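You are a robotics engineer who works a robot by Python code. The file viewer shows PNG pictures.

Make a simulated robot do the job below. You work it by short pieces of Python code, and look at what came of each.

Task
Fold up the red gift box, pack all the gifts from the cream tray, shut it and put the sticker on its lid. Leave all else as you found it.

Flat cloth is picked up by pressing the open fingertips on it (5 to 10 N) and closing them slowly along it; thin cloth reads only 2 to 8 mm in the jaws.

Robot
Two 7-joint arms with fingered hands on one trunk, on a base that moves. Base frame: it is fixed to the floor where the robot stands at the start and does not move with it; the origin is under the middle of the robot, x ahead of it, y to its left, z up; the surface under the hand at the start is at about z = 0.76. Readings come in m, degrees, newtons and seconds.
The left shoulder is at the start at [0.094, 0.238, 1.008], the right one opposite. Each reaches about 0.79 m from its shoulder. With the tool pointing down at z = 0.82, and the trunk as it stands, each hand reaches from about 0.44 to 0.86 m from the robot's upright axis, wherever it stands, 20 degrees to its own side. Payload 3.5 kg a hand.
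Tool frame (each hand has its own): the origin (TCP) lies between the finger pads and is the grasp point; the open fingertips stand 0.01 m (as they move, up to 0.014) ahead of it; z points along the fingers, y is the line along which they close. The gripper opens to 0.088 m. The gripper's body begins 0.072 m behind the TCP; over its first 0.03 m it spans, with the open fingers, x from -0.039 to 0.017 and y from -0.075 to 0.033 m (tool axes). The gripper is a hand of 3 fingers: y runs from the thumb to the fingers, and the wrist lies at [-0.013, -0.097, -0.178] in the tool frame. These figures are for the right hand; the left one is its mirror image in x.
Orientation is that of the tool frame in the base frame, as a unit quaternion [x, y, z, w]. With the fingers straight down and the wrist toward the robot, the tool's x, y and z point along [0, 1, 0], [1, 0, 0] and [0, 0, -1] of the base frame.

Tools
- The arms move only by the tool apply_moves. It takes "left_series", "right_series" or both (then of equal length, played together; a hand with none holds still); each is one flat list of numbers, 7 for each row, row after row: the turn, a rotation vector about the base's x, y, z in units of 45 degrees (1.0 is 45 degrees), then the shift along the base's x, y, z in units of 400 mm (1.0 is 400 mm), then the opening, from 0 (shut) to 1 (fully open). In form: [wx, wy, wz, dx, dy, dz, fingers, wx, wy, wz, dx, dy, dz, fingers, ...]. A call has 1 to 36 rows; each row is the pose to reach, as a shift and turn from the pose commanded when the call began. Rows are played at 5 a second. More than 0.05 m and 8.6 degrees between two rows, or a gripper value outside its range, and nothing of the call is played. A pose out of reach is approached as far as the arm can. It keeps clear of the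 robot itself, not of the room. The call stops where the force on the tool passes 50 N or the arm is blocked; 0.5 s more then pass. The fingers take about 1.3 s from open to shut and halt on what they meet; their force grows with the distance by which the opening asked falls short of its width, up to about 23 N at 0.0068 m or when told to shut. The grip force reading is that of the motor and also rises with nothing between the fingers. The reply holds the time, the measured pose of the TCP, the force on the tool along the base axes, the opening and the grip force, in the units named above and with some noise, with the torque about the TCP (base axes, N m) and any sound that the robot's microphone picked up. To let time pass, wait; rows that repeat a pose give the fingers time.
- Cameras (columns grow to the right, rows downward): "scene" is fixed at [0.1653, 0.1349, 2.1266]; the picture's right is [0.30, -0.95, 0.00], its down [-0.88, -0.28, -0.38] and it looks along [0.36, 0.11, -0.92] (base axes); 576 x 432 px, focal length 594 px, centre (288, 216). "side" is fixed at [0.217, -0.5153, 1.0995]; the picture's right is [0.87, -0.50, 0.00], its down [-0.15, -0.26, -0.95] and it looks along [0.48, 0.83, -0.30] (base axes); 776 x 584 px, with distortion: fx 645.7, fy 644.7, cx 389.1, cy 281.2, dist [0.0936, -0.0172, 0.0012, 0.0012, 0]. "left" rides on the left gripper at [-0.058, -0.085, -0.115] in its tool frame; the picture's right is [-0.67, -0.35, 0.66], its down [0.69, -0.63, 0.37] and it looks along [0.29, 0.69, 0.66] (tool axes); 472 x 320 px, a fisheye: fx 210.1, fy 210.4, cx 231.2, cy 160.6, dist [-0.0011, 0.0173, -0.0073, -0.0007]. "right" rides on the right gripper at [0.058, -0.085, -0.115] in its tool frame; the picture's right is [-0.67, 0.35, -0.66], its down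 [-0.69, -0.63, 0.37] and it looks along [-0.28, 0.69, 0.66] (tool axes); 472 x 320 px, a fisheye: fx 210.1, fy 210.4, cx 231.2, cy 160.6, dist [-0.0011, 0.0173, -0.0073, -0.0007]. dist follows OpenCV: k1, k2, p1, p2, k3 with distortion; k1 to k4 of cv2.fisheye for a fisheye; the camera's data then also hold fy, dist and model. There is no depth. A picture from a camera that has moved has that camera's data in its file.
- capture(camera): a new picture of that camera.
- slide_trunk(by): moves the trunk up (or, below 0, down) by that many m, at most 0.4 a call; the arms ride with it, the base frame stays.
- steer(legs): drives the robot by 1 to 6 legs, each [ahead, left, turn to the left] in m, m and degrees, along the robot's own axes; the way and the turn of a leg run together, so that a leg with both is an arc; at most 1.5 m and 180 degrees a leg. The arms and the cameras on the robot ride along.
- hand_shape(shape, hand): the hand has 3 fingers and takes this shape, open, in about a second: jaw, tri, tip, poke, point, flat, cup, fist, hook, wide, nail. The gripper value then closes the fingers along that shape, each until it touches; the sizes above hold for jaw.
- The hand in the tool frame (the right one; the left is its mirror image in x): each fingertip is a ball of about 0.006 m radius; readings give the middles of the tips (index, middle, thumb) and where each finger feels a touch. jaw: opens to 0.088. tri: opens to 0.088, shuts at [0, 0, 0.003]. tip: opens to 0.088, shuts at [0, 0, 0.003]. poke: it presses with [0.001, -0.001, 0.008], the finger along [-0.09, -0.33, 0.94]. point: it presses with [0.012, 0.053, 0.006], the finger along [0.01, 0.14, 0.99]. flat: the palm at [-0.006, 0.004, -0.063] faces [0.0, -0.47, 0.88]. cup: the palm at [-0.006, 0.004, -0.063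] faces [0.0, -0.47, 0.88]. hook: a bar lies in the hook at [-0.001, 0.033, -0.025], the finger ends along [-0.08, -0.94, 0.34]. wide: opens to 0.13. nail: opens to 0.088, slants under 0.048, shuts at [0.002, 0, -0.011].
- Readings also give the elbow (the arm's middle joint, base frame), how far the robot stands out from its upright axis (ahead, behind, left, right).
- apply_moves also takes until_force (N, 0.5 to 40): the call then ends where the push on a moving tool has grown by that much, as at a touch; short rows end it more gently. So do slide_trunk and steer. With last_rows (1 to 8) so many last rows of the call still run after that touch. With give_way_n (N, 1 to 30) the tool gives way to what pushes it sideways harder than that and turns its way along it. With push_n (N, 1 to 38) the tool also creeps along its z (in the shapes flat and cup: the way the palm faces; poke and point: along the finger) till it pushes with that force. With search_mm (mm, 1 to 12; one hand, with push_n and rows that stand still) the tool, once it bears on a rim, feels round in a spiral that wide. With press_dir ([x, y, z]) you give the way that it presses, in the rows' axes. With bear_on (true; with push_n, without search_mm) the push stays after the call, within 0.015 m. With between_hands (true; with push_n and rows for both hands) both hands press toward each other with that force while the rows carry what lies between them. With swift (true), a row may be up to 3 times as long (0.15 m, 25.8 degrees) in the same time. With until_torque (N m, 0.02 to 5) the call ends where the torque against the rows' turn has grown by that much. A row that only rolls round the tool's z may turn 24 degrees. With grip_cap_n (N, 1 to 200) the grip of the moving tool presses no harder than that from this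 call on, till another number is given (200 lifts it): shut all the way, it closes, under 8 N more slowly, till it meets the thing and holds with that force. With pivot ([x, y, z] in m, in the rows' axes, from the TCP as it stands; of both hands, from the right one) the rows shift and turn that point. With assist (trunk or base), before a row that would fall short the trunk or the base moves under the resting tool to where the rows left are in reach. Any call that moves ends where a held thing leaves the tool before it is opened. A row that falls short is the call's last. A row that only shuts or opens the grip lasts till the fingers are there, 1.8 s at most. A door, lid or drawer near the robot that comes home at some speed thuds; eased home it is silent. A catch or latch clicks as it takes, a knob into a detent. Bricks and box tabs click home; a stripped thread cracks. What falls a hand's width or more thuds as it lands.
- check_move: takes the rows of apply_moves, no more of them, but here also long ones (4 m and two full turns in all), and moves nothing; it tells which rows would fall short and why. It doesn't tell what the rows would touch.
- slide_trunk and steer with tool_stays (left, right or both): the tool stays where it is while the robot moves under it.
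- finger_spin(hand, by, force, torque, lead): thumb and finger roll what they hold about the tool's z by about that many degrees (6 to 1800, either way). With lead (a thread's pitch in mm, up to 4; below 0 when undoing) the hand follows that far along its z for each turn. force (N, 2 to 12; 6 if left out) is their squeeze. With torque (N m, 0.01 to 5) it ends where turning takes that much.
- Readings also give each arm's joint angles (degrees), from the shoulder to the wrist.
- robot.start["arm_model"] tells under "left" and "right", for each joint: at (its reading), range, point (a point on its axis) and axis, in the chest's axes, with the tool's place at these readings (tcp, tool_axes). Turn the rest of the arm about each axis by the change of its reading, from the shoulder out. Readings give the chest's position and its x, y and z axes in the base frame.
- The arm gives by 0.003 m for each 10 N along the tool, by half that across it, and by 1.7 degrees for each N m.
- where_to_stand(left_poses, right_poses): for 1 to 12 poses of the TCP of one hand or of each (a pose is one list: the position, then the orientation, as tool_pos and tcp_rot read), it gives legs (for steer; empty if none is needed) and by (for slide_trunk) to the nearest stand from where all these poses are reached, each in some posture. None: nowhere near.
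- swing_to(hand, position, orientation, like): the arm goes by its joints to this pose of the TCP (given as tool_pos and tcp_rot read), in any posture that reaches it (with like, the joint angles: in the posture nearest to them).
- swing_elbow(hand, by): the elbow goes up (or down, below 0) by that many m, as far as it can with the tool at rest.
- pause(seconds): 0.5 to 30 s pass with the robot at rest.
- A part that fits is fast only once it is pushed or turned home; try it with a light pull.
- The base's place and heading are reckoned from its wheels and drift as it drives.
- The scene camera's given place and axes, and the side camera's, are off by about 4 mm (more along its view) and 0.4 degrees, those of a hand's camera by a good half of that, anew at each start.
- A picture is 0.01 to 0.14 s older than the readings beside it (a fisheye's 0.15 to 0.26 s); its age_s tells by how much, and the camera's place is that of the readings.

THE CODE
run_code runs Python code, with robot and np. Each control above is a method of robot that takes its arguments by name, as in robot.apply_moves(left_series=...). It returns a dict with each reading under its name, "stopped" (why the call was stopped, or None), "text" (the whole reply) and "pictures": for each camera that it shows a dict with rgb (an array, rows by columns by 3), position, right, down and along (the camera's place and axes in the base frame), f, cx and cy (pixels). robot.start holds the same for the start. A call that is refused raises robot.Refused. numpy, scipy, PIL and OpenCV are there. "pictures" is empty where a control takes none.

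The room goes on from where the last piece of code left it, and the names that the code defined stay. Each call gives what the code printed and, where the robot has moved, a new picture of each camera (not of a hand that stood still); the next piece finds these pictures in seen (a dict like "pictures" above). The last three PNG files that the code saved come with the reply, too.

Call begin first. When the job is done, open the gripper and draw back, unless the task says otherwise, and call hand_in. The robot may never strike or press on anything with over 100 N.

Request:
begin()

```text
The code runs in /workdir/runs/start0.
t: 0.0
left_tool_pos: [0.2912, 0.4491, 0.914]
left_tcp_rot: [0.708, 0.706, 0.0, 0.0]
left_wrist_force: [-0.4, -0.1, 0.4]
left_moment: [0.0, 0.0, 0.01]
left_opening: 0.0878
left_finger_force: 0.0
left_shape: jaw
left_fingertips: [[-0.0053, 0.0493, 0.0019], [0.0086, 0.0509, 0.0022], [-0.0002, -0.0503, 0.0012]]
left_joint angles: [-48.1, 58.1, 87.3, 139.8, 123.0, -86.9, 37.6]
left_elbow: [-0.0741, 0.4888, 0.995]
right_tool_pos: [0.4008, 0.0523, 0.9842]
right_tcp_rot: [0.707, 0.707, -0.001, -0.002]
right_wrist_force: [0.0, 0.8, -0.5]
right_moment: [-0.01, 0.0, -0.01]
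right_opening: 0.0876
right_finger_force: 0.1
right_shape: jaw
right_fingertips: [[0.0054, 0.0497, 0.0024], [-0.0092, 0.0498, 0.0033], [0.0005, -0.0494, 0.0011]]
right_joint angles: [149.3, 39.2, -84.8, 119.2, -118.4, 102.2, -99.9]
right_elbow: [0.3492, -0.2392, 1.2311]
trunk travel left (down, up): [-0.1, 0.355]
robot x, y, heading: [-0.0007, -0.0005, -0.2]
stands out: [0.465, 0.242, 0.557, 0.303]
chest position: [0.0703, 0.0013, 1.0086]
chest axes: [[0.9453, -0.0006, -0.3261], [0.0, 1.0, -0.0017], [0.3261, 0.0016, 0.9453]]
at 0 s; pictures: scene, right, left, side
```

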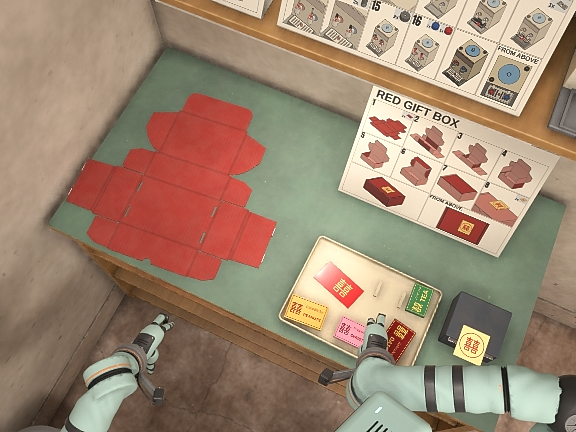

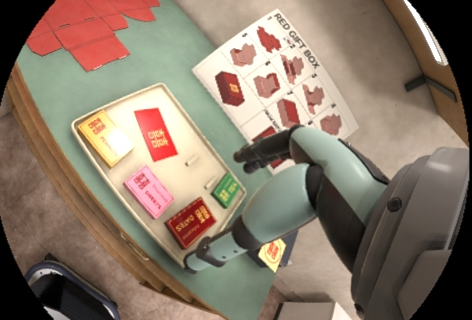

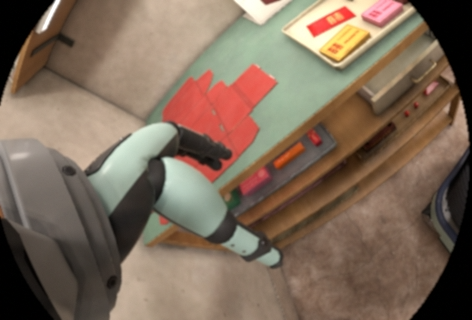

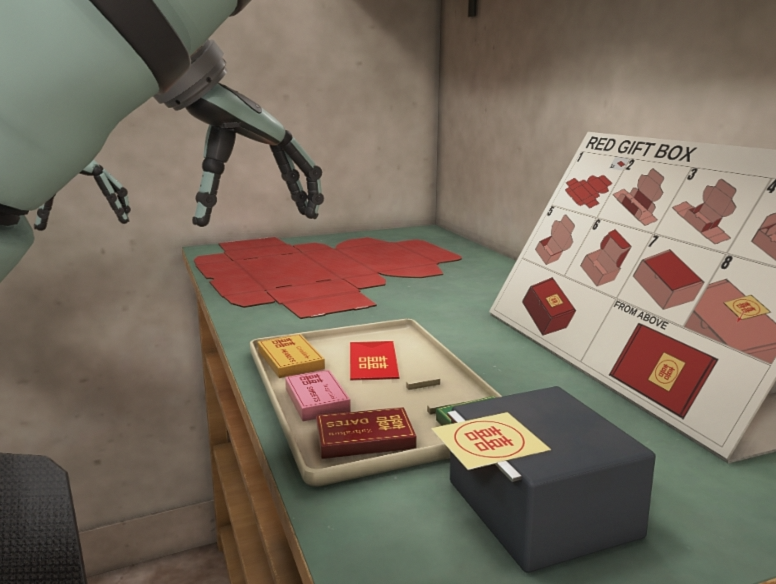

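```python
from PIL import Image
import cv2, os
print(robot.start.keys())
P=robot.start['pictures']
for k,v in P.items():
    print(k,{a:(b if a!='rgb' else b.shape) for a,b in v.items()})
def crop(pic,box,s,name):
    im=Image.fromarray(pic['rgb']).crop(box)
    im=im.resize((int(im.width*s),int(im.height*s)),Image.LANCZOS); im.save(name); return im
crop(P['scene'],(40,70,300,300),4,'a.png')
crop(P['scene'],(330,70,570,270),5,'b.png')
crop(P['side'],(480,120,776,470),3.5,'c.png')
print(robot.start['arm_model'])
```

```text
dict_keys(['stopped', 'text', 't', 'left_tool_pos', 'left_tcp_rot', 'left_wrist_force', 'left_moment', 'left_opening', 'left_finger_force', 'left_shape', 'left_fingertips', 'left_joint angles', 'left_elbow', 'right_tool_pos', 'right_tcp_rot', 'right_wrist_force', 'right_moment', 'right_opening', 'right_finger_force', 'right_shape', 'right_fingertips', 'right_joint angles', 'right_elbow', 'trunk travel left (down, up)', 'robot x, y, heading', 'stands out', 'chest position', 'chest axes', 'pictures', 'arm_model'])
scene {'position': array([0.1653, 0.1349, 2.1266]), 'right': array([ 0.3003, -0.9539,  0.    ]), 'down': array([-0.8814, -0.2775, -0.3822]), 'along': array([ 0.3645,  0.1148, -0.9241]), 'f': 593.5, 'cx': 288.0, 'cy': 216.0, 'age_s': 0.024, 'rgb': (432, 576, 3)}
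right {'position': array([0.3166, 0.1101, 1.1003]), 'right': array([ 0.3504, -0.6693,  0.6552]), 'down': array([-0.6294, -0.6862, -0.3646]), 'along': array([ 0.6936, -0.2846, -0.6617]), 'f': 210.1, 'cx': 231.2, 'cy': 160.6, 'fy': 210.4, 'dist': array([-0.0011,  0.0173, -0.0073, -0.0007]), 'model': 'fisheye', 'age_s': 0.214, 'rgb': (320, 472, 3)}
left {'position': array([0.2063, 0.3902, 1.0293]), 'right': array([-0.3501, -0.6698, -0.6547]), 'down': array([-0.6288,  0.6862, -0.3658]), 'along': array([ 0.6943,  0.2837, -0.6614]), 'f': 210.1, 'cx': 231.2, 'cy': 160.6, 'fy': 210.4, 'dist': array([-0.0011,  0.0173, -0.0073, -0.0007]), 'model': 'fisheye', 'age_s': 0.197, 'rgb': (320, 472, 3)}
side {'position': array([ 0.217 , -0.5153,  1.0995]), 'right': array([ 0.8659, -0.5002,  0.    ]), 'down': array([-0.1488, -0.2576, -0.9547]), 'along': array([ 0.4776,  0.8267, -0.2975]), 'f': 645.7, 'cx': 389.1, 'cy': 281.2, 'fy': 644.7, 'dist': array([ 0.0936, -0.0172,  0.0012,  0.0012,  0.    ]), 'model': 'radial', 'age_s': 0.049, 'rgb': (584, 776, 3)}
{'left': {'at': [-48.05, 58.12, 87.34, 139.83, 123.05, -86.93, 37.59], 'range': [[-66.0, 170.0], [-23.0, 147.0], [-147.0, 147.0], [2.0, 144.0], [-164.0, 164.0], [-164.0, 164.0], [-172.0, 172.0]], 'point': [[0.0369, 0.1713, 0.0008], [0.022, 0.2367, 0.0072], [-0.0287, 0.3068, -0.019], [-0.1322, 0.4876, -0.0623], [-0.0616, 0.4966, 0.002], [0.0865, 0.4568, 0.1215], [0.1322, 0.4568, 0.0909]], 'axis': [[0.0013, -0.9549, -0.297], [0.6702, 0.2213, -0.7084], [0.5615, -0.7753, 0.2891], [0.647, 0.1936, -0.7375], [-0.7618, 0.2047, -0.6146], [-0.7098, -0.6855, -0.1623], [-0.8307, -0.0014, 0.5568]], 'slides': [False, False, False, False, False, False, False], 'tcp': [0.2364, 0.4444, -0.0147], 'tool_axes': [[0.0003, 1.0, 0.003], [0.9446, -0.0013, 0.3283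], [0.3283, 0.0028, -0.9446]]}, 'right': {'at': [149.28, 39.18, -84.82, 119.16, -118.37, 102.18, -99.94], 'range': [[-66.0, 170.0], [-23.0, 147.0], [-147.0, 147.0], [2.0, 144.0], [-164.0, 164.0], [-164.0, 164.0], [-172.0, 172.0]], 'point': [[0.037, -0.1747, 0.0002], [0.0471, -0.2312, 0.0355], [0.0897, -0.2423, 0.1144], [0.1923, -0.2397, 0.3008], [0.1937, -0.1443, 0.2914], [0.1681, 0.0356, 0.2221], [0.2137, 0.0357, 0.1914]], 'axis': [[-0.0003, -0.9558, 0.294], [0.8611, -0.1497, -0.4859], [0.4713, -0.1233, 0.8733], [-0.8748, 0.0604, 0.4807], [-0.1318, 0.9251, -0.3562], [-0.0612, 0.1521, -0.9865], [0.8298, 0.0028, -0.5581]], 'slides': [False, False, False, False, False, False, False], 'tcp': [0.3178, 0.0489, 0.0858], 'tool_axes': [[-0.0015, 1.0, 0.0028], [0.9451, 0.0005, 0.3268], [0.3268, 0.0031, -0.9451]]}}
at 0 s; pictures: a.png, b.png, c.png
```

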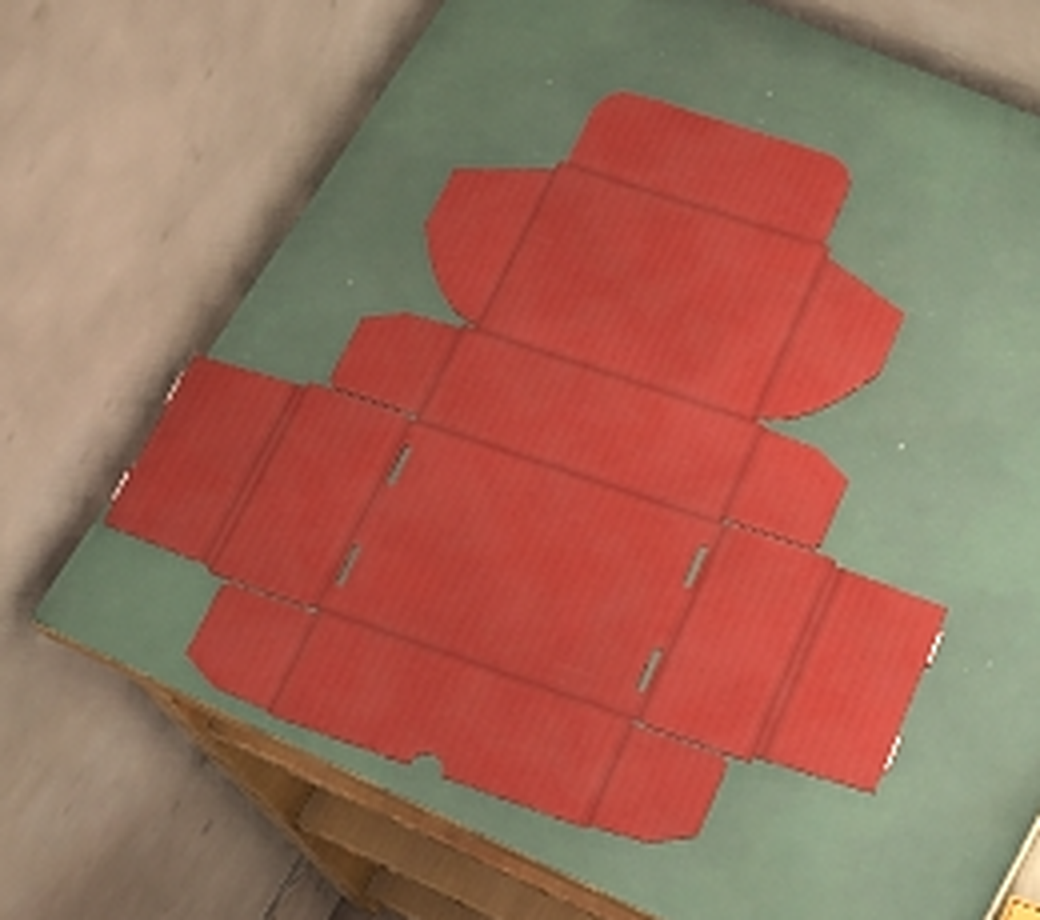

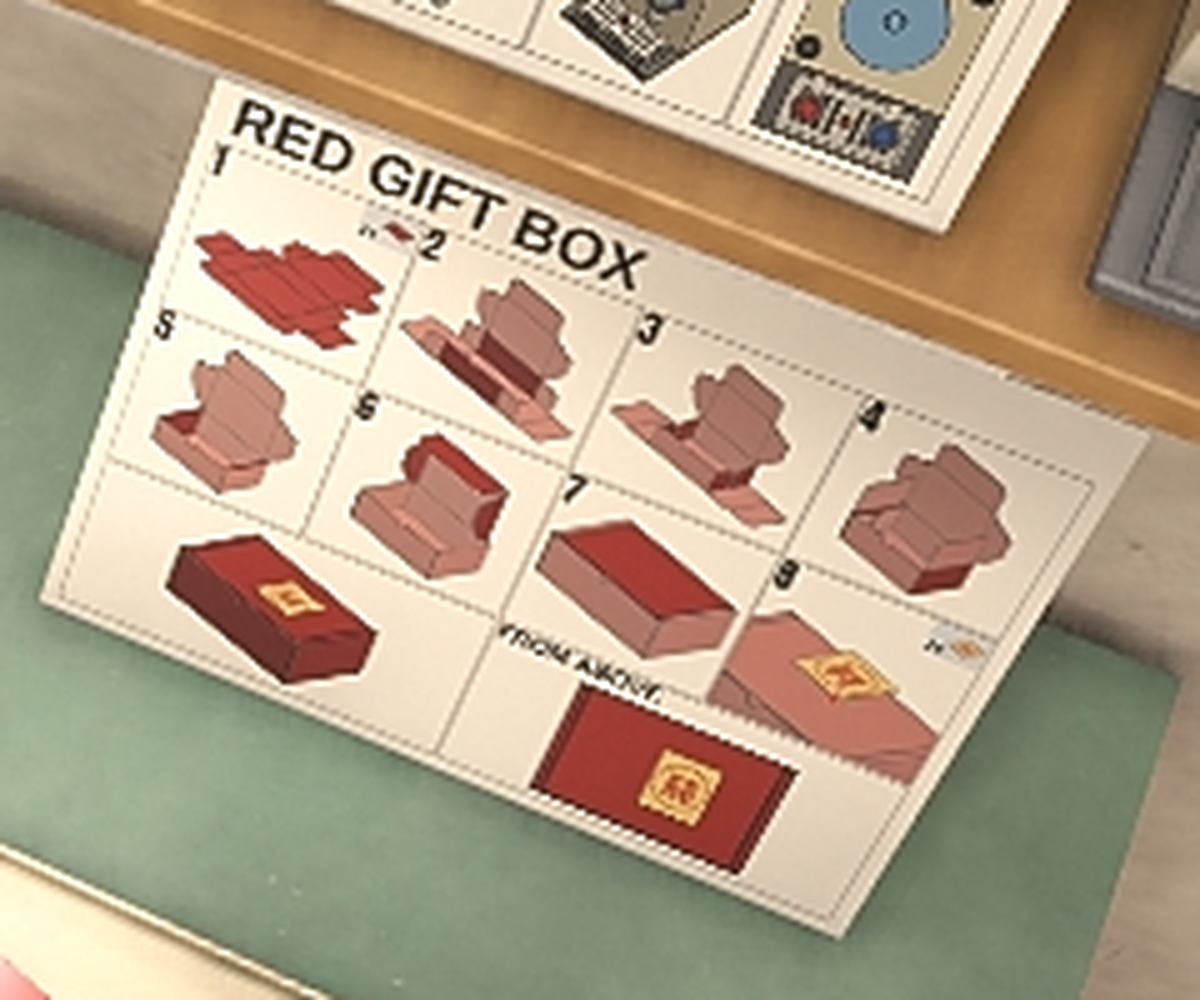

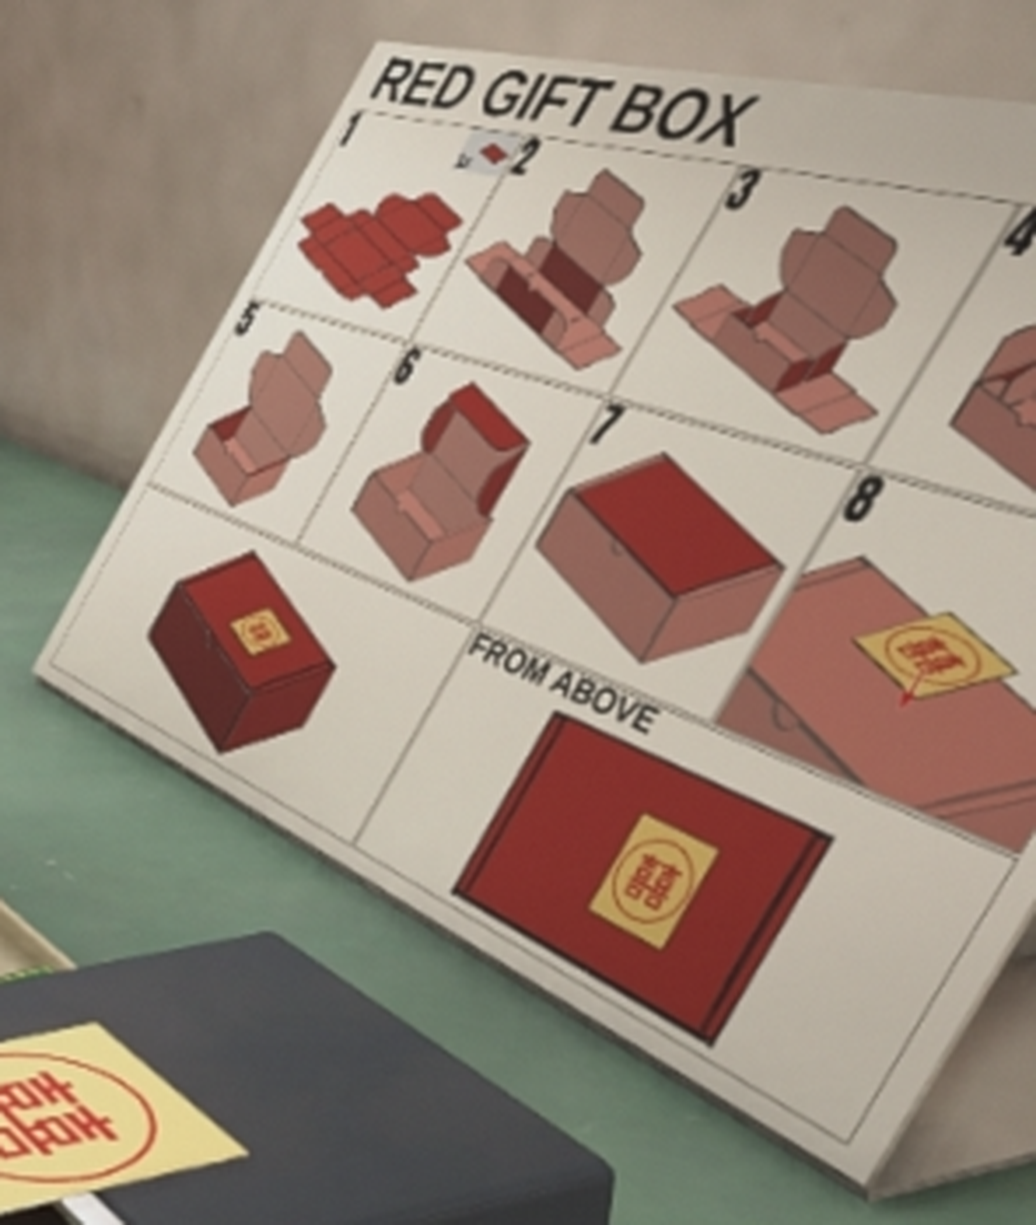

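```python
from scipy.spatial.transform import Rotation as Rot
import time
def ray(pic,u,v):
    u=np.atleast_1d(np.asarray(u,float)); v=np.atleast_1d(np.asarray(v,float))
    f=pic['f']; fy=pic.get('fy',f); K=np.array([[f,0,pic['cx']],[0,fy,pic['cy']],[0,0,1]])
    pts=np.stack([u,v],-1).reshape(-1,1,2)
    m=pic.get('model')
    if m=='fisheye':
        x=(u-pic['cx'])/f; y=(v-pic['cy'])/fy; td=np.hypot(x,y); k=pic['dist']; th=td.copy()
        for _ in range(20):
            th=th-(th*(1+k[0]*th**2+k[1]*th**4+k[2]*th**6+k[3]*th**8)-td)/(1+3*k[0]*th**2+5*k[1]*th**4+7*k[2]*th**6+9*k[3]*th**8)
        s=np.sin(th)/np.maximum(td,1e-9); d=np.stack([x*s,y*s,np.cos(th)],-1)
    else:
        n=cv2.undistortPoints(pts,K,pic['dist'] if m else None).reshape(-1,2)
        d=np.c_[n,np.ones(len(n))]
    R=np.array([pic['right'],pic['down'],pic['along']])
    d=d@R; return d/np.linalg.norm(d,axis=1,keepdims=True)
def onz(pic,u,v,z):
    d=ray(pic,u,v); p=np.array(pic['position']); t=(z-p[2])/d[:,2]
    r=p+d*t[:,None]; return r[0] if len(r)==1 else r
def proj(pic,X):
    X=np.asarray(X,float); sh=X.shape[:-1]; X=X.reshape(-1,3)
    R=np.array([pic['right'],pic['down'],pic['along']]); c=(X-np.array(pic['position']))@R.T
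    f=pic['f']; fy=pic.get('fy',f); m=pic.get('model')
    if m=='fisheye':
        r=np.hypot(c[:,0],c[:,1]); th=np.arctan2(r,c[:,2]); k=pic['dist']
        td=th*(1+k[0]*th**2+k[1]*th**4+k[2]*th**6+k[3]*th**8); td=np.where(th>1.6,10,td)
        x=c[:,0]/np.maximum(r,1e-9)*td; y=c[:,1]/np.maximum(r,1e-9)*td
    else:
        x=c[:,0]/c[:,2]; y=c[:,1]/c[:,2]
        if m:
            k1,k2,p1,p2,k3=pic['dist']; r2=x*x+y*y; g=1+k1*r2+k2*r2*r2+k3*r2**3
            x,y=x*g+2*p1*x*y+p2*(r2+2*x*x), y*g+p1*(r2+2*y*y)+2*p2*x*y
    return np.stack([x*f+pic['cx'],y*fy+pic['cy']],-1).reshape(sh+(2,))
def tri(obs):
    A=np.zeros((3,3));b=np.zeros(3)
    for pic,u,v in obs:
        d=ray(pic,u,v)[0]; M=np.eye(3)-np.outer(d,d); A+=M; b+=M@np.array(pic['position'])
    X=np.linalg.solve(A,b)
    return X,[np.round(proj(pic,X)-[u,v],1) for pic,u,v in obs]
def topdown(pic,x0,x1,y0,y1,z,res=0.0006,name=None,grid=0.05):
    xs=np.arange(x1,x0,-res); ys=np.arange(y1,y0,-res)
    Y,X=np.meshgrid(ys,xs); uv=proj(pic,np.stack([X,Y,np.full_like(X,z)],-1)).astype(np.float32)
    im=cv2.remap(np.ascontiguousarray(pic['rgb']),uv[...,0],uv[...,1],cv2.INTER_CUBIC)
    im=np.ascontiguousarray(im)
    if grid:
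        ov=im.copy()
        for x in np.arange(np.ceil(x0/grid)*grid,x1,grid):
            r=int(round((x1-x)/res)); cv2.line(ov,(0,r),(im.shape[1],r),(255,255,255),1); cv2.putText(im,'%.2f'%x,(2,r-2),0,0.45,(255,255,0),1)
        for y in np.arange(np.ceil(y0/grid)*grid,y1,grid):
            c=int(round((y1-y)/res)); cv2.line(ov,(c,0),(c,im.shape[0]),(255,255,255),1); cv2.putText(im,'%.2f'%y,(c+2,12),0,0.45,(255,255,0),1)
        im=cv2.addWeighted(im,0.75,ov,0.25,0)
    if name: Image.fromarray(im).save(name)
    return im
def cap(cam,n=1):
    ps=[robot.capture(camera=cam) for _ in range(n)]
    ps=[p['pictures'][cam] if 'pictures' in p else p for p in ps]
    p=dict(ps[-1]); p['rgb']=np.mean([q['rgb'].astype(float) for q in ps],0).round().astype(np.uint8); return p
S0=cap('scene',4); D0=cap('side',3)
topdown(S0,0.38,0.98,0.15,0.85,0.76,name='a.png')
topdown(S0,0.38,0.85,-0.35,0.3,0.76,name='b.png')
crop(D0,(170,210,500,340),4,'c.png')
```

```text
at 0 s; pictures: a.png, b.png, c.png
```

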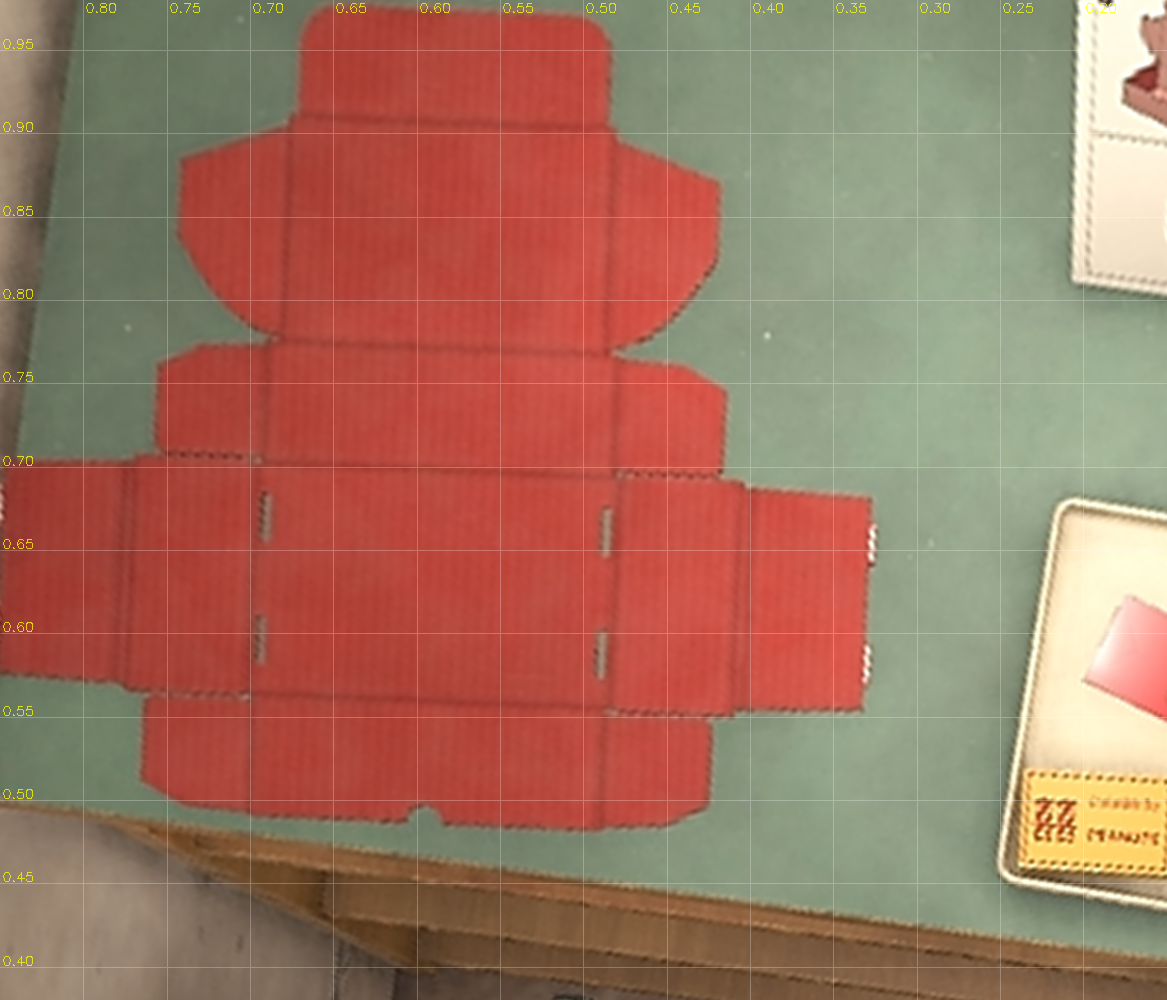

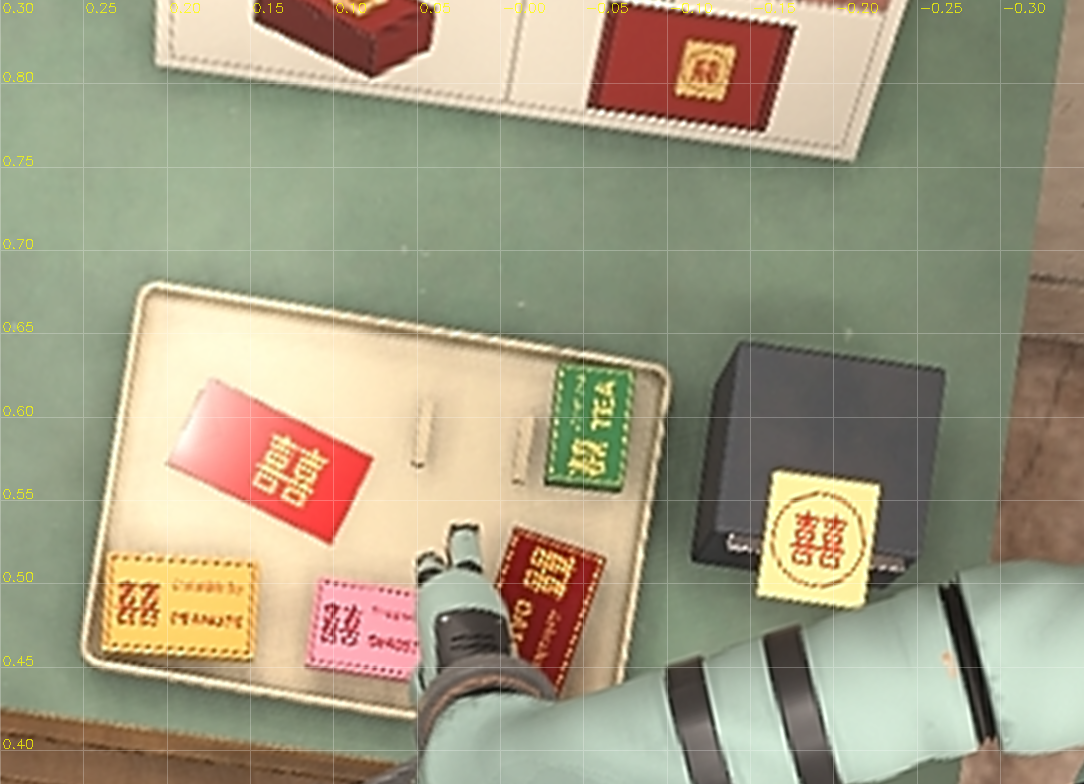

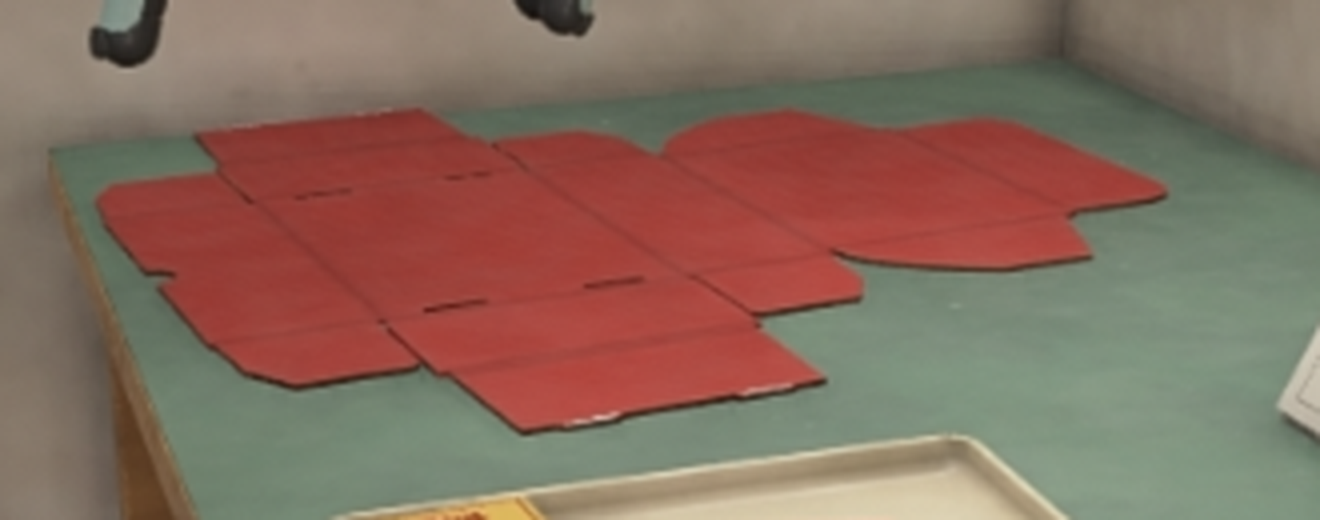

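```python
crop(S0,(0,0,576,432),2.2,'a.png')
crop(D0,(0,0,776,584),1.6,'b.png')
print('table corners', [onz(S0,u,v,0.76).round(3) for u,v in [(49,226),(167,47),(565,205)]])
print('side', [onz(D0,u,v,0.76).round(3) for u,v in [(182.5,247),(436,225)]])
print(tri([(S0,49,226),(D0,182.5,247)]), tri([(S0,167,47),(D0,436,225)]))
print('floor/wall', [onz(S0,u,v,0.0).round(3) for u,v in [(125,295),(40,405),(100,300),(10,410)]])
for z in (1.2,1.3,1.4): print(z,[onz(S0,u,v,z).round(3) for u,v in [(155,0),(576,165)]])
print(crop(P['left'],(0,0,472,320),2.5,'c.png').size)
```

```text
table corners [array([0.501, 0.861, 0.76 ]), array([1.094, 0.786, 0.76 ]), array([ 0.942, -0.35 ,  0.76 ])]
side [array([0.506, 0.857, 0.76 ]), array([1.093, 0.772, 0.76 ])]
(array([0.50439839, 0.86125344, 0.75861684]), [array([ 0.6, -1. ]), array([-1.3,  0.3])]) (array([1.10040769, 0.78706903, 0.75546046]), [array([ 0.6, -0.7]), array([-1.1,  0.4])])
floor/wall [array([0.525, 0.876, 0.   ]), array([0.081, 0.999, 0.   ]), array([0.48 , 0.956, 0.   ]), array([0.035, 1.09 , 0.   ])]
1.2 [array([0.895, 0.642, 1.2  ]), array([ 0.774, -0.202,  1.2  ])]
1.3 [array([0.816, 0.587, 1.3  ]), array([ 0.709, -0.166,  1.3  ])]
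1.4 [array([0.737, 0.533, 1.4  ]), array([ 0.643, -0.129,  1.4  ])]
(1180, 800)
at 0 s; pictures: a.png, b.png, c.png
```

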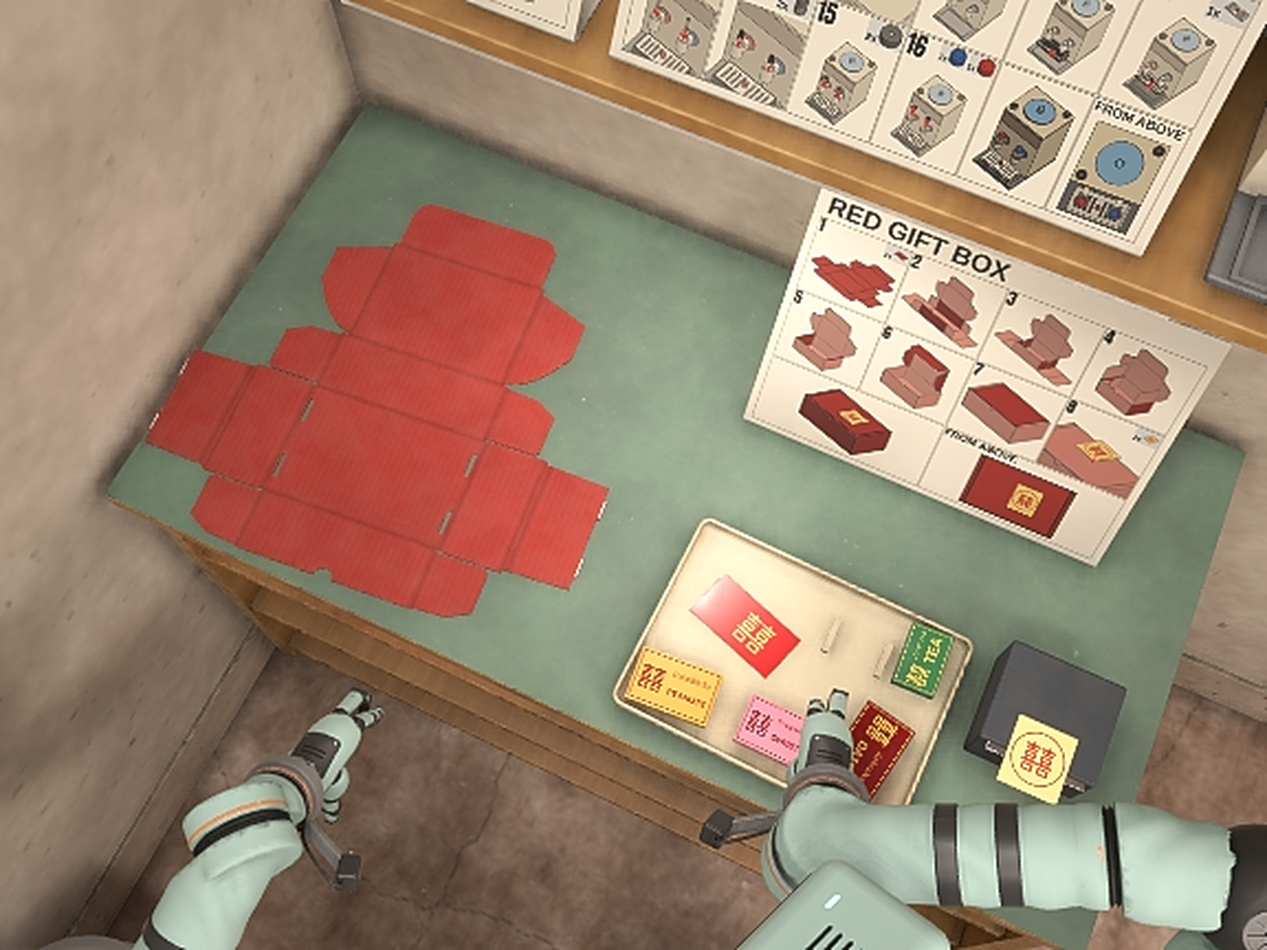

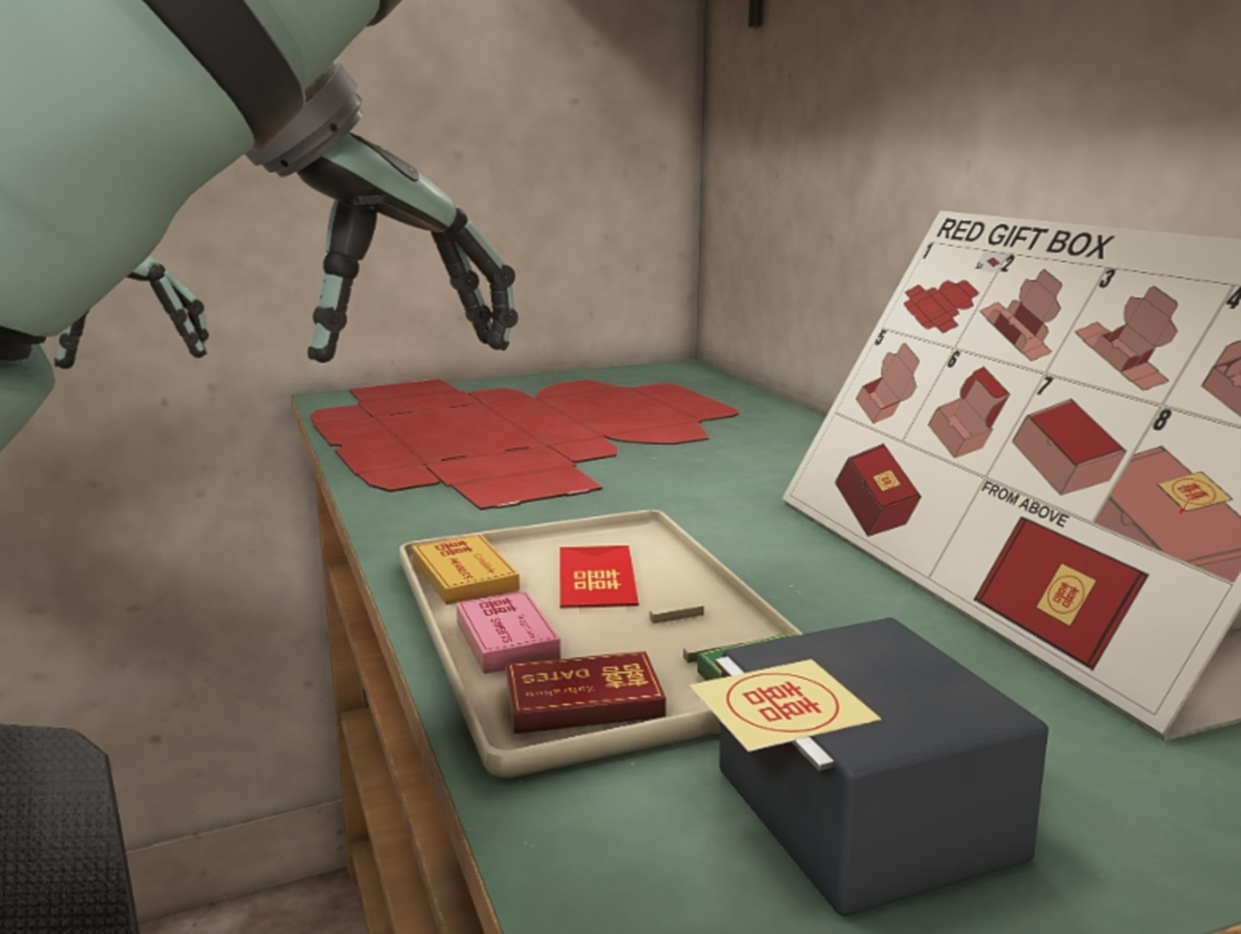

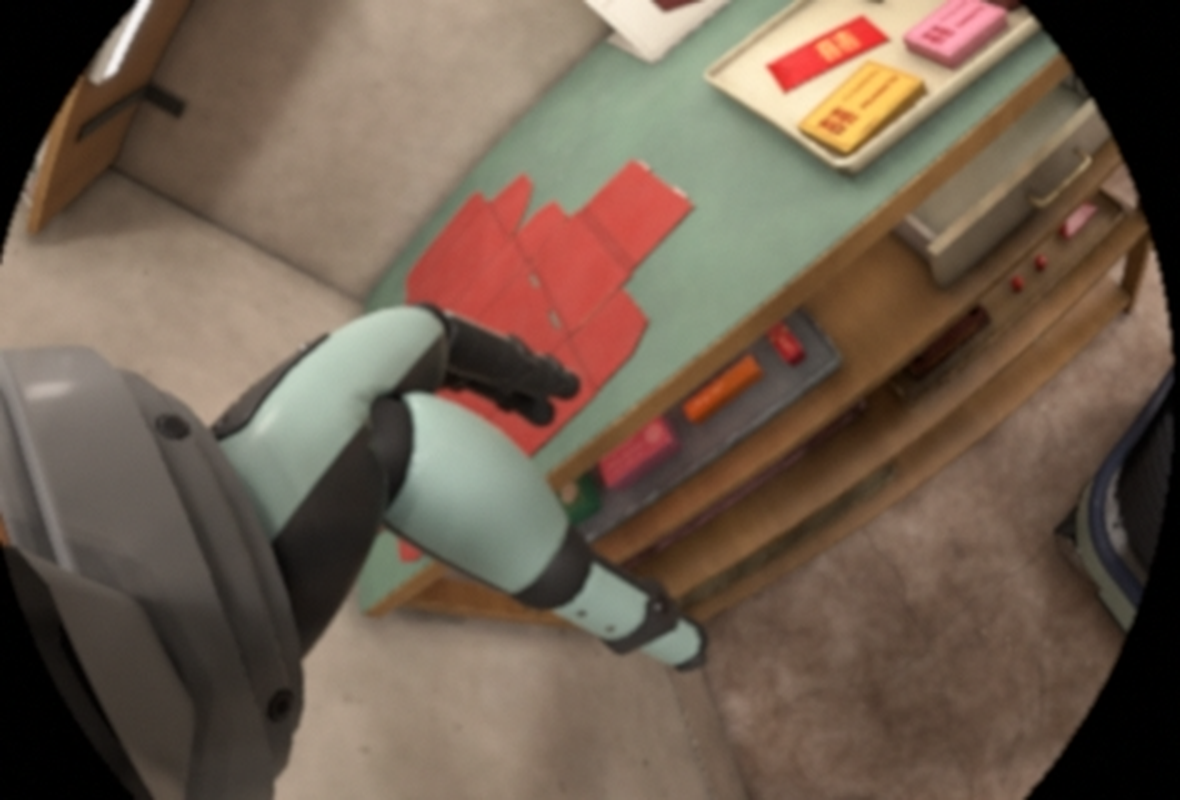

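```python
lib=r'''
import numpy as np
from scipy.spatial.transform import Rotation as Rot, Slerp
from scipy.optimize import least_squares
AM=robot.start['arm_model']
ST={'r':robot.start}
def chest(r=None):
    r=r or ST['r']; return np.array(r['chest position']), np.array(r['chest axes']).T
def fk_c(h,q,allp=False):
    m=AM[h]; R=np.eye(3); t=np.zeros(3); pts=[]
    for i in range(7):
        a=np.array(m['axis'][i]); a=a/np.linalg.norm(a); p=np.array(m['point'][i]); pts.append(R@p+t)
        Ri=Rot.from_rotvec(a*np.radians(q[i]-m['at'][i])).as_matrix()
        t=R@(p-Ri@p)+t; R=R@Ri
    pos=R@np.array(m['tcp'])+t; Rt=R@np.array(m['tool_axes']).T
    return (pos,Rt,np.array(pts)) if allp else (pos,Rt)
def fk(h,q,ch=None):
    c,Rc=ch or chest(); p,R,pts=fk_c(h,q,True); return c+Rc@p,Rc@R,c+pts@Rc.T
def ik(h,pos,R,q0,ch=None,w=0.002):
    rg=np.array(AM[h]['range']); q0=np.clip(q0,rg[:,0]+3.1,rg[:,1]-3.1)
    def f(q):
        p,Rt,_=fk(h,q,ch); return np.r_[(p-pos)*10,Rot.from_matrix(Rt@R.T).as_rotvec(),w*np.radians(q-q0)]
    s=least_squares(f,q0,bounds=(rg[:,0]+3,rg[:,1]-3),max_nfev=60); e=s.fun
    return s.x,np.linalg.norm(e[:3])/10,np.degrees(np.linalg.norm(e[3:6]))
def meas(h,r=None):
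    r=r or ST['r']; return np.array(r[h+'_tool_pos'],float),Rot.from_quat(r[h+'_tcp_rot']).as_matrix()
CMD={h:[*meas(h),1.0] for h in ('left','right')}
def sync(*hs):
    for h in hs or ('left','right'): CMD[h][0],CMD[h][1]=meas(h)
def tool(z,y):
    z=np.array(z,float); z/=np.linalg.norm(z); y=np.array(y,float); y-=z*(y@z); y/=np.linalg.norm(y)
    return np.array([np.cross(y,z),y,z]).T
def rz(d): return Rot.from_euler('z',d,degrees=True).as_matrix()
def rax(a,d):
    a=np.array(a,float); return Rot.from_rotvec(a/np.linalg.norm(a)*np.radians(d)).as_matrix()
DOWN=tool([0,0,-1],[1,0,0])
def rep(r=None,hs=('left','right')):
    r=r or ST['r']
    if r.get('stopped'): print('STOPPED:',r['stopped'])
    for h in hs:
        print(h[0].upper(),np.round(r[h+'_tool_pos'],4).tolist(),'F',r[h+'_wrist_force'],'op',r[h+'_opening'],'g',r[h+'_finger_force'],'elb',np.round(r[h+'_elbow'],2).tolist(),'q',np.round(r[h+'_joint angles']).astype(int).tolist())
    extra(r)
def extra(r):
    for l in r['text'].split('\n'):
        k=l.split(':')[0]
        if k not in robot.start and not l.startswith('at ') and l.strip(): print('  |',l)
def interp(a,b,dl,da,nmin=1):
    p0,R0,g0=a; p1,R1,g1=b; rv=Rot.from_matrix(R1@R0.T).as_rotvec()
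    n=int(max(nmin,np.ceil(np.linalg.norm(p1-p0)/dl-1e-6),np.ceil(np.degrees(np.linalg.norm(rv))/da-1e-6)))
    return [(p0+(p1-p0)*k/n,Rot.from_rotvec(rv*k/n).as_matrix()@R0,g0+(g1-g0)*k/n) for k in range(1,n+1)]
def path(h,wps,dl=0.03,da=7):
    cur=tuple(CMD[h]); out=[]
    for w in wps:
        w=list(w)+[None]*(3-len(w))
        nx=(cur[0] if w[0] is None else np.array(w[0],float),cur[1] if w[1] is None else w[1],cur[2] if w[2] is None else w[2])
        out+=interp(cur,nx,dl,da); cur=nx
    return out
def rows(h,ps):
    p0,R0,_=CMD[h]; o=[]
    for p,R,g in ps: o+=list(Rot.from_matrix(R@R0.T).as_rotvec()/np.radians(45))+list((p-p0)/0.4)+[float(np.clip(g,0,1))]
    return [float(x) for x in o]
def play(left=None,right=None,**kw):
    S={h:list(s) for h,s in (('left',left),('right',right)) if s}
    n=max(len(s) for s in S.values())
    for h in S: S[h]+=[S[h][-1]]*(n-len(S[h]))
    for i in range(0,n,36):
        r=robot.apply_moves(**{h+'_series':rows(h,s[i:i+36]) for h,s in S.items()},**kw); ST['r']=r
        for h,s in S.items():
            CMD[h]=list(s[min(i+36,n)-1])
            if r['stopped'] or kw.get('push_n') or kw.get('give_way_n'): sync(h)
            else:
                p,R=meas(h); e=np.linalg.norm(p-CMD[h][0]); ea=np.degrees(Rot.from_matrix(R@CMD[h][1].T).magnitude())
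                if e>0.005 or ea>3: print('!! %s off by %.4f m %.1f deg'%(h,e,ea)); r['off']=True
        if r['stopped'] or r.get('off'): break
    return r
def go(h,*wps,dl=0.03,da=7,hold=0,**kw):
    p=path(h,wps,dl,da); return play(**{h:p+[p[-1]]*hold},**kw)
def chk(h,*wps):
    r=robot.check_move(**{h+'_series':rows(h,path(h,wps,0.1,20))}); return r['text'] if isinstance(r,dict) else r
def shape(h,s):
    r=robot.hand_shape(shape=s,hand=h); ST['r']=r; CMD[h][2]=1.0; return r
def swing(h,p,R,like=None):
    kw={} if like is None else {'like':[float(x) for x in like]}
    r=robot.swing_to(hand=h,position=[float(x) for x in p],orientation=Rot.from_matrix(R).as_quat().tolist(),**kw); ST['r']=r
    CMD[h][0],CMD[h][1]=np.array(p,float),R
    if r['stopped']: sync(h)
    return r
def drive(legs,**kw):
    r=robot.steer(legs=legs,**kw); ST['r']=r; sync(); print(r['robot x, y, heading'],r['stands out'],r['stopped']); return r
def trunk(by,**kw):
    r=robot.slide_trunk(by=by,**kw); ST['r']=r; sync(); print(r['chest position'],r['trunk travel left (down, up)'],r['stopped']); return r
def walld(p): return (0.875-0.128*(p[...,0]-0.5)-p[...,1])*0.992
'''
open('lib.py','w').write(lib); exec(lib)
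for h in ('left','right'):
    p,R,pts=fk(h,robot.start[h+'_joint angles']); print(p.round(3),R.round(2),pts.round(3))
print(tri([(S0,155,0.5),(P['left'],14,92)]))
print(tri([(D0,472,16),(P['left'],73,43)]))
print(robot.check_move(right_series=[0,0,0,0,1,0,1]))
q=Rot.from_matrix(DOWN).as_quat().tolist()
print(robot.where_to_stand(left_poses=[[0.63,0.6,0.77]+q,[0.5,0.6,0.77]+q,[0.75,0.72,0.8]+q],right_poses=[[0.63,0.55,0.77]+q,[0.5,0.55,0.77]+q,[0.8,0.42,0.77]+q]))
```

```text
[0.289 0.446 0.917] [[-0.  1.  0.]
 [ 1.  0.  0.]
 [ 0.  0. -1.]] [[ 0.105  0.173  0.997]
 [ 0.093  0.238  1.008]
 [ 0.037  0.308  1.   ]
 [-0.075  0.489  0.992]
 [ 0.013  0.498  1.03 ]
 [ 0.192  0.458  1.094]
 [ 0.225  0.458  1.05 ]]
[0.399 0.05  0.986] [[-0.  1.  0.]
 [ 1.  0.  0.]
 [ 0.  0. -1.]] [[ 0.105 -0.173  0.997]
 [ 0.126 -0.23   1.027]
 [ 0.192 -0.241  1.088]
 [ 0.35  -0.238  1.231]
 [ 0.348 -0.143  1.221]
 [ 0.301  0.037  1.164]
 [ 0.335  0.037  1.12 ]]
(array([0.80356282, 0.6801581 , 1.25786569]), [array([-44.5,   9.1]), array([ 14.6, -26.9])])
(array([1.08165937, 0.64405276, 1.21813649]), [array([0.1, 0.4]), array([-0.2, -0.1])])
{'stopped': None, 'text': "right hand would fall short: row 1 (row 1: the arm would meet the robot's body; short by 0.239 m and 0.0 degrees; no clear posture reaches the last pose from here; it does with the base 0.0 m ahead and 0.3 to the left; with assist the robot looks for a place from which the rows are in reach)\nright fingertips at the last pose, as now bent (base frame): [[0.449, 0.456, 0.983], [0.45, 0.442, 0.982], [0.35, 0.451, 0.984]]", 'right hand would fall short': "row 1 (row 1: the arm would meet the robot's body; short by 0.239 m and 0.0 degrees; no clear posture reaches the last pose from here; it does with the base 0.0 m ahead and 0.3 to the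 left; with assist the robot looks for a place from which the rows are in reach)", 'right fingertips at the last pose, as now bent (base frame)': [[0.449, 0.456, 0.983], [0.45, 0.442, 0.982], [0.35, 0.451, 0.984]], 'pictures': {}}
{'stopped': None, 'text': 'legs: [[0.075, 0.3, 0.0], [0.0, 0.0, 15.0]]\nby: -0.1', 'legs': [[0.075, 0.3, 0.0], [0.0, 0.0, 15.0]], 'by': -0.1, 'pictures': {}}
at 0 s; pictures: scene, side
```

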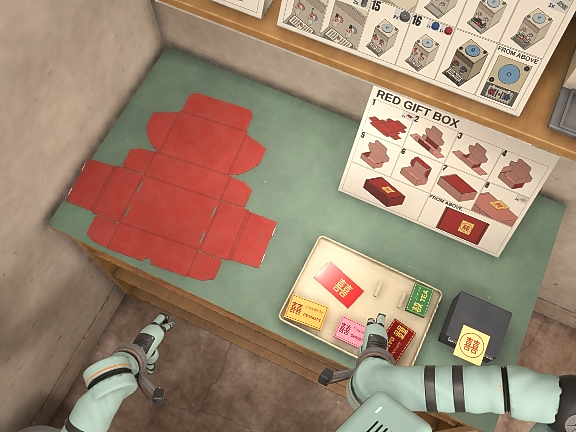

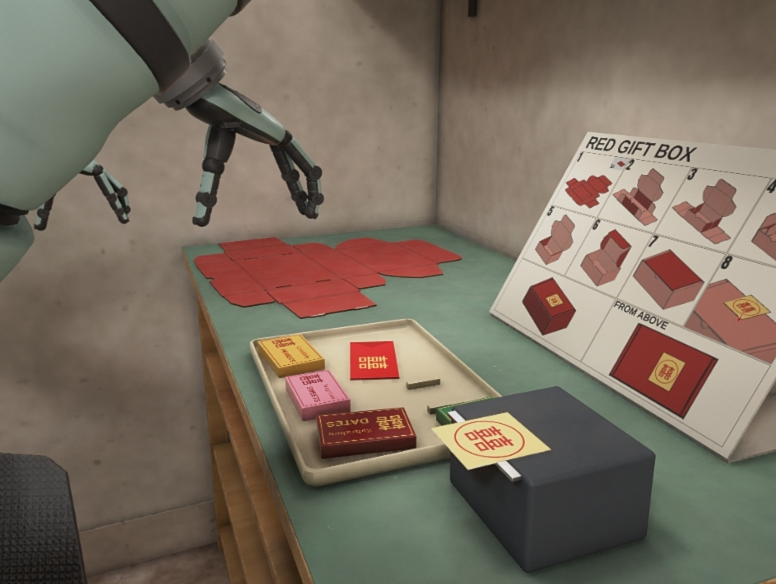

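```python
ims=[]
def grab(lbl):
    p=cap('side'); im=Image.fromarray(p['rgb']).crop((140,30,380,250)).resize((480,440),Image.LANCZOS)
    a=np.array(im); cv2.putText(a,lbl,(5,430),0,0.8,(255,255,0),2); ims.append(a); print(lbl,ST['r']['right_fingertips'],ST['r']['right_opening'])
shape('right','nail'); grab('nail open')
go('right',(None,None,0.4),hold=2); grab('nail .4')
go('right',(None,None,0.0),hold=2); grab('nail shut')
for s in ['poke','point','flat','hook','fist','jaw']:
    shape('right',s); grab(s)
go('right',(None,None,0.0),hold=2); grab('jaw shut')
go('right',(None,None,0.4),hold=2); grab('jaw .4')
shape('right','wide'); grab('wide'); shape('right','jaw')
Image.fromarray(np.vstack([np.hstack(ims[0:3]),np.hstack(ims[3:6])])).save('a.png')
Image.fromarray(np.vstack([np.hstack(ims[6:9]),np.hstack(ims[9:12])])).save('b.png')
```

```text
nail open [[0.0009, 0.0493, 0.0018], [-0.0079, -0.0032, -0.0355], [0.0005, -0.0494, 0.0011]] 0.0881
nail .4 [[0.0013, 0.0235, -0.0103], [-0.0069, -0.0027, -0.0399], [0.0001, -0.0243, -0.0109]] 0.0354
nail shut [[0.0046, 0.0007, -0.0109], [-0.0074, -0.0027, -0.043], [0.0026, -0.0065, -0.0114]] 0.0
poke [[0.0013, 0.006, 0.0042], [-0.0077, -0.0014, -0.0376], [0.0087, 0.0027, -0.0331]] 0.0
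point [[0.0113, 0.0535, -0.0015], [-0.0074, -0.0058, -0.0454], [0.0159, 0.0291, -0.0242]] 0.0
flat [[0.01, 0.0792, -0.0191], [-0.009, 0.0842, -0.0115], [0.0356, 0.0456, -0.0395]] 0.0807
hook [[0.0072, 0.0287, -0.014], [-0.0085, 0.033, -0.0075], [0.0403, 0.0424, -0.0362]] 0.0396
fist [[0.0045, -0.0046, -0.0464], [-0.0078, -0.006, -0.0428], [0.0183, 0.0186, -0.0173]] 0.0001
jaw [[0.0053, 0.0445, 0.0044], [-0.0084, 0.0418, 0.0032], [0.0039, -0.044, 0.0031]] 0.0786
jaw shut [[0.0046, 0.0258, 0.0042], [-0.0106, 0.003, 0.0047], [-0.0006, -0.0028, 0.0028]] 0.0035
jaw .4 [[0.0049, 0.0238, 0.0043], [-0.0093, 0.0238, 0.0026], [-0.0005, -0.0244, 0.002]] 0.0349
wide [[0.005, 0.0703, -0.0107], [-0.0096, 0.0667, -0.0081], [-0.0009, -0.0684, -0.0112]] 0.1271
at 23 s; pictures: scene, side, a.png, b.png
```

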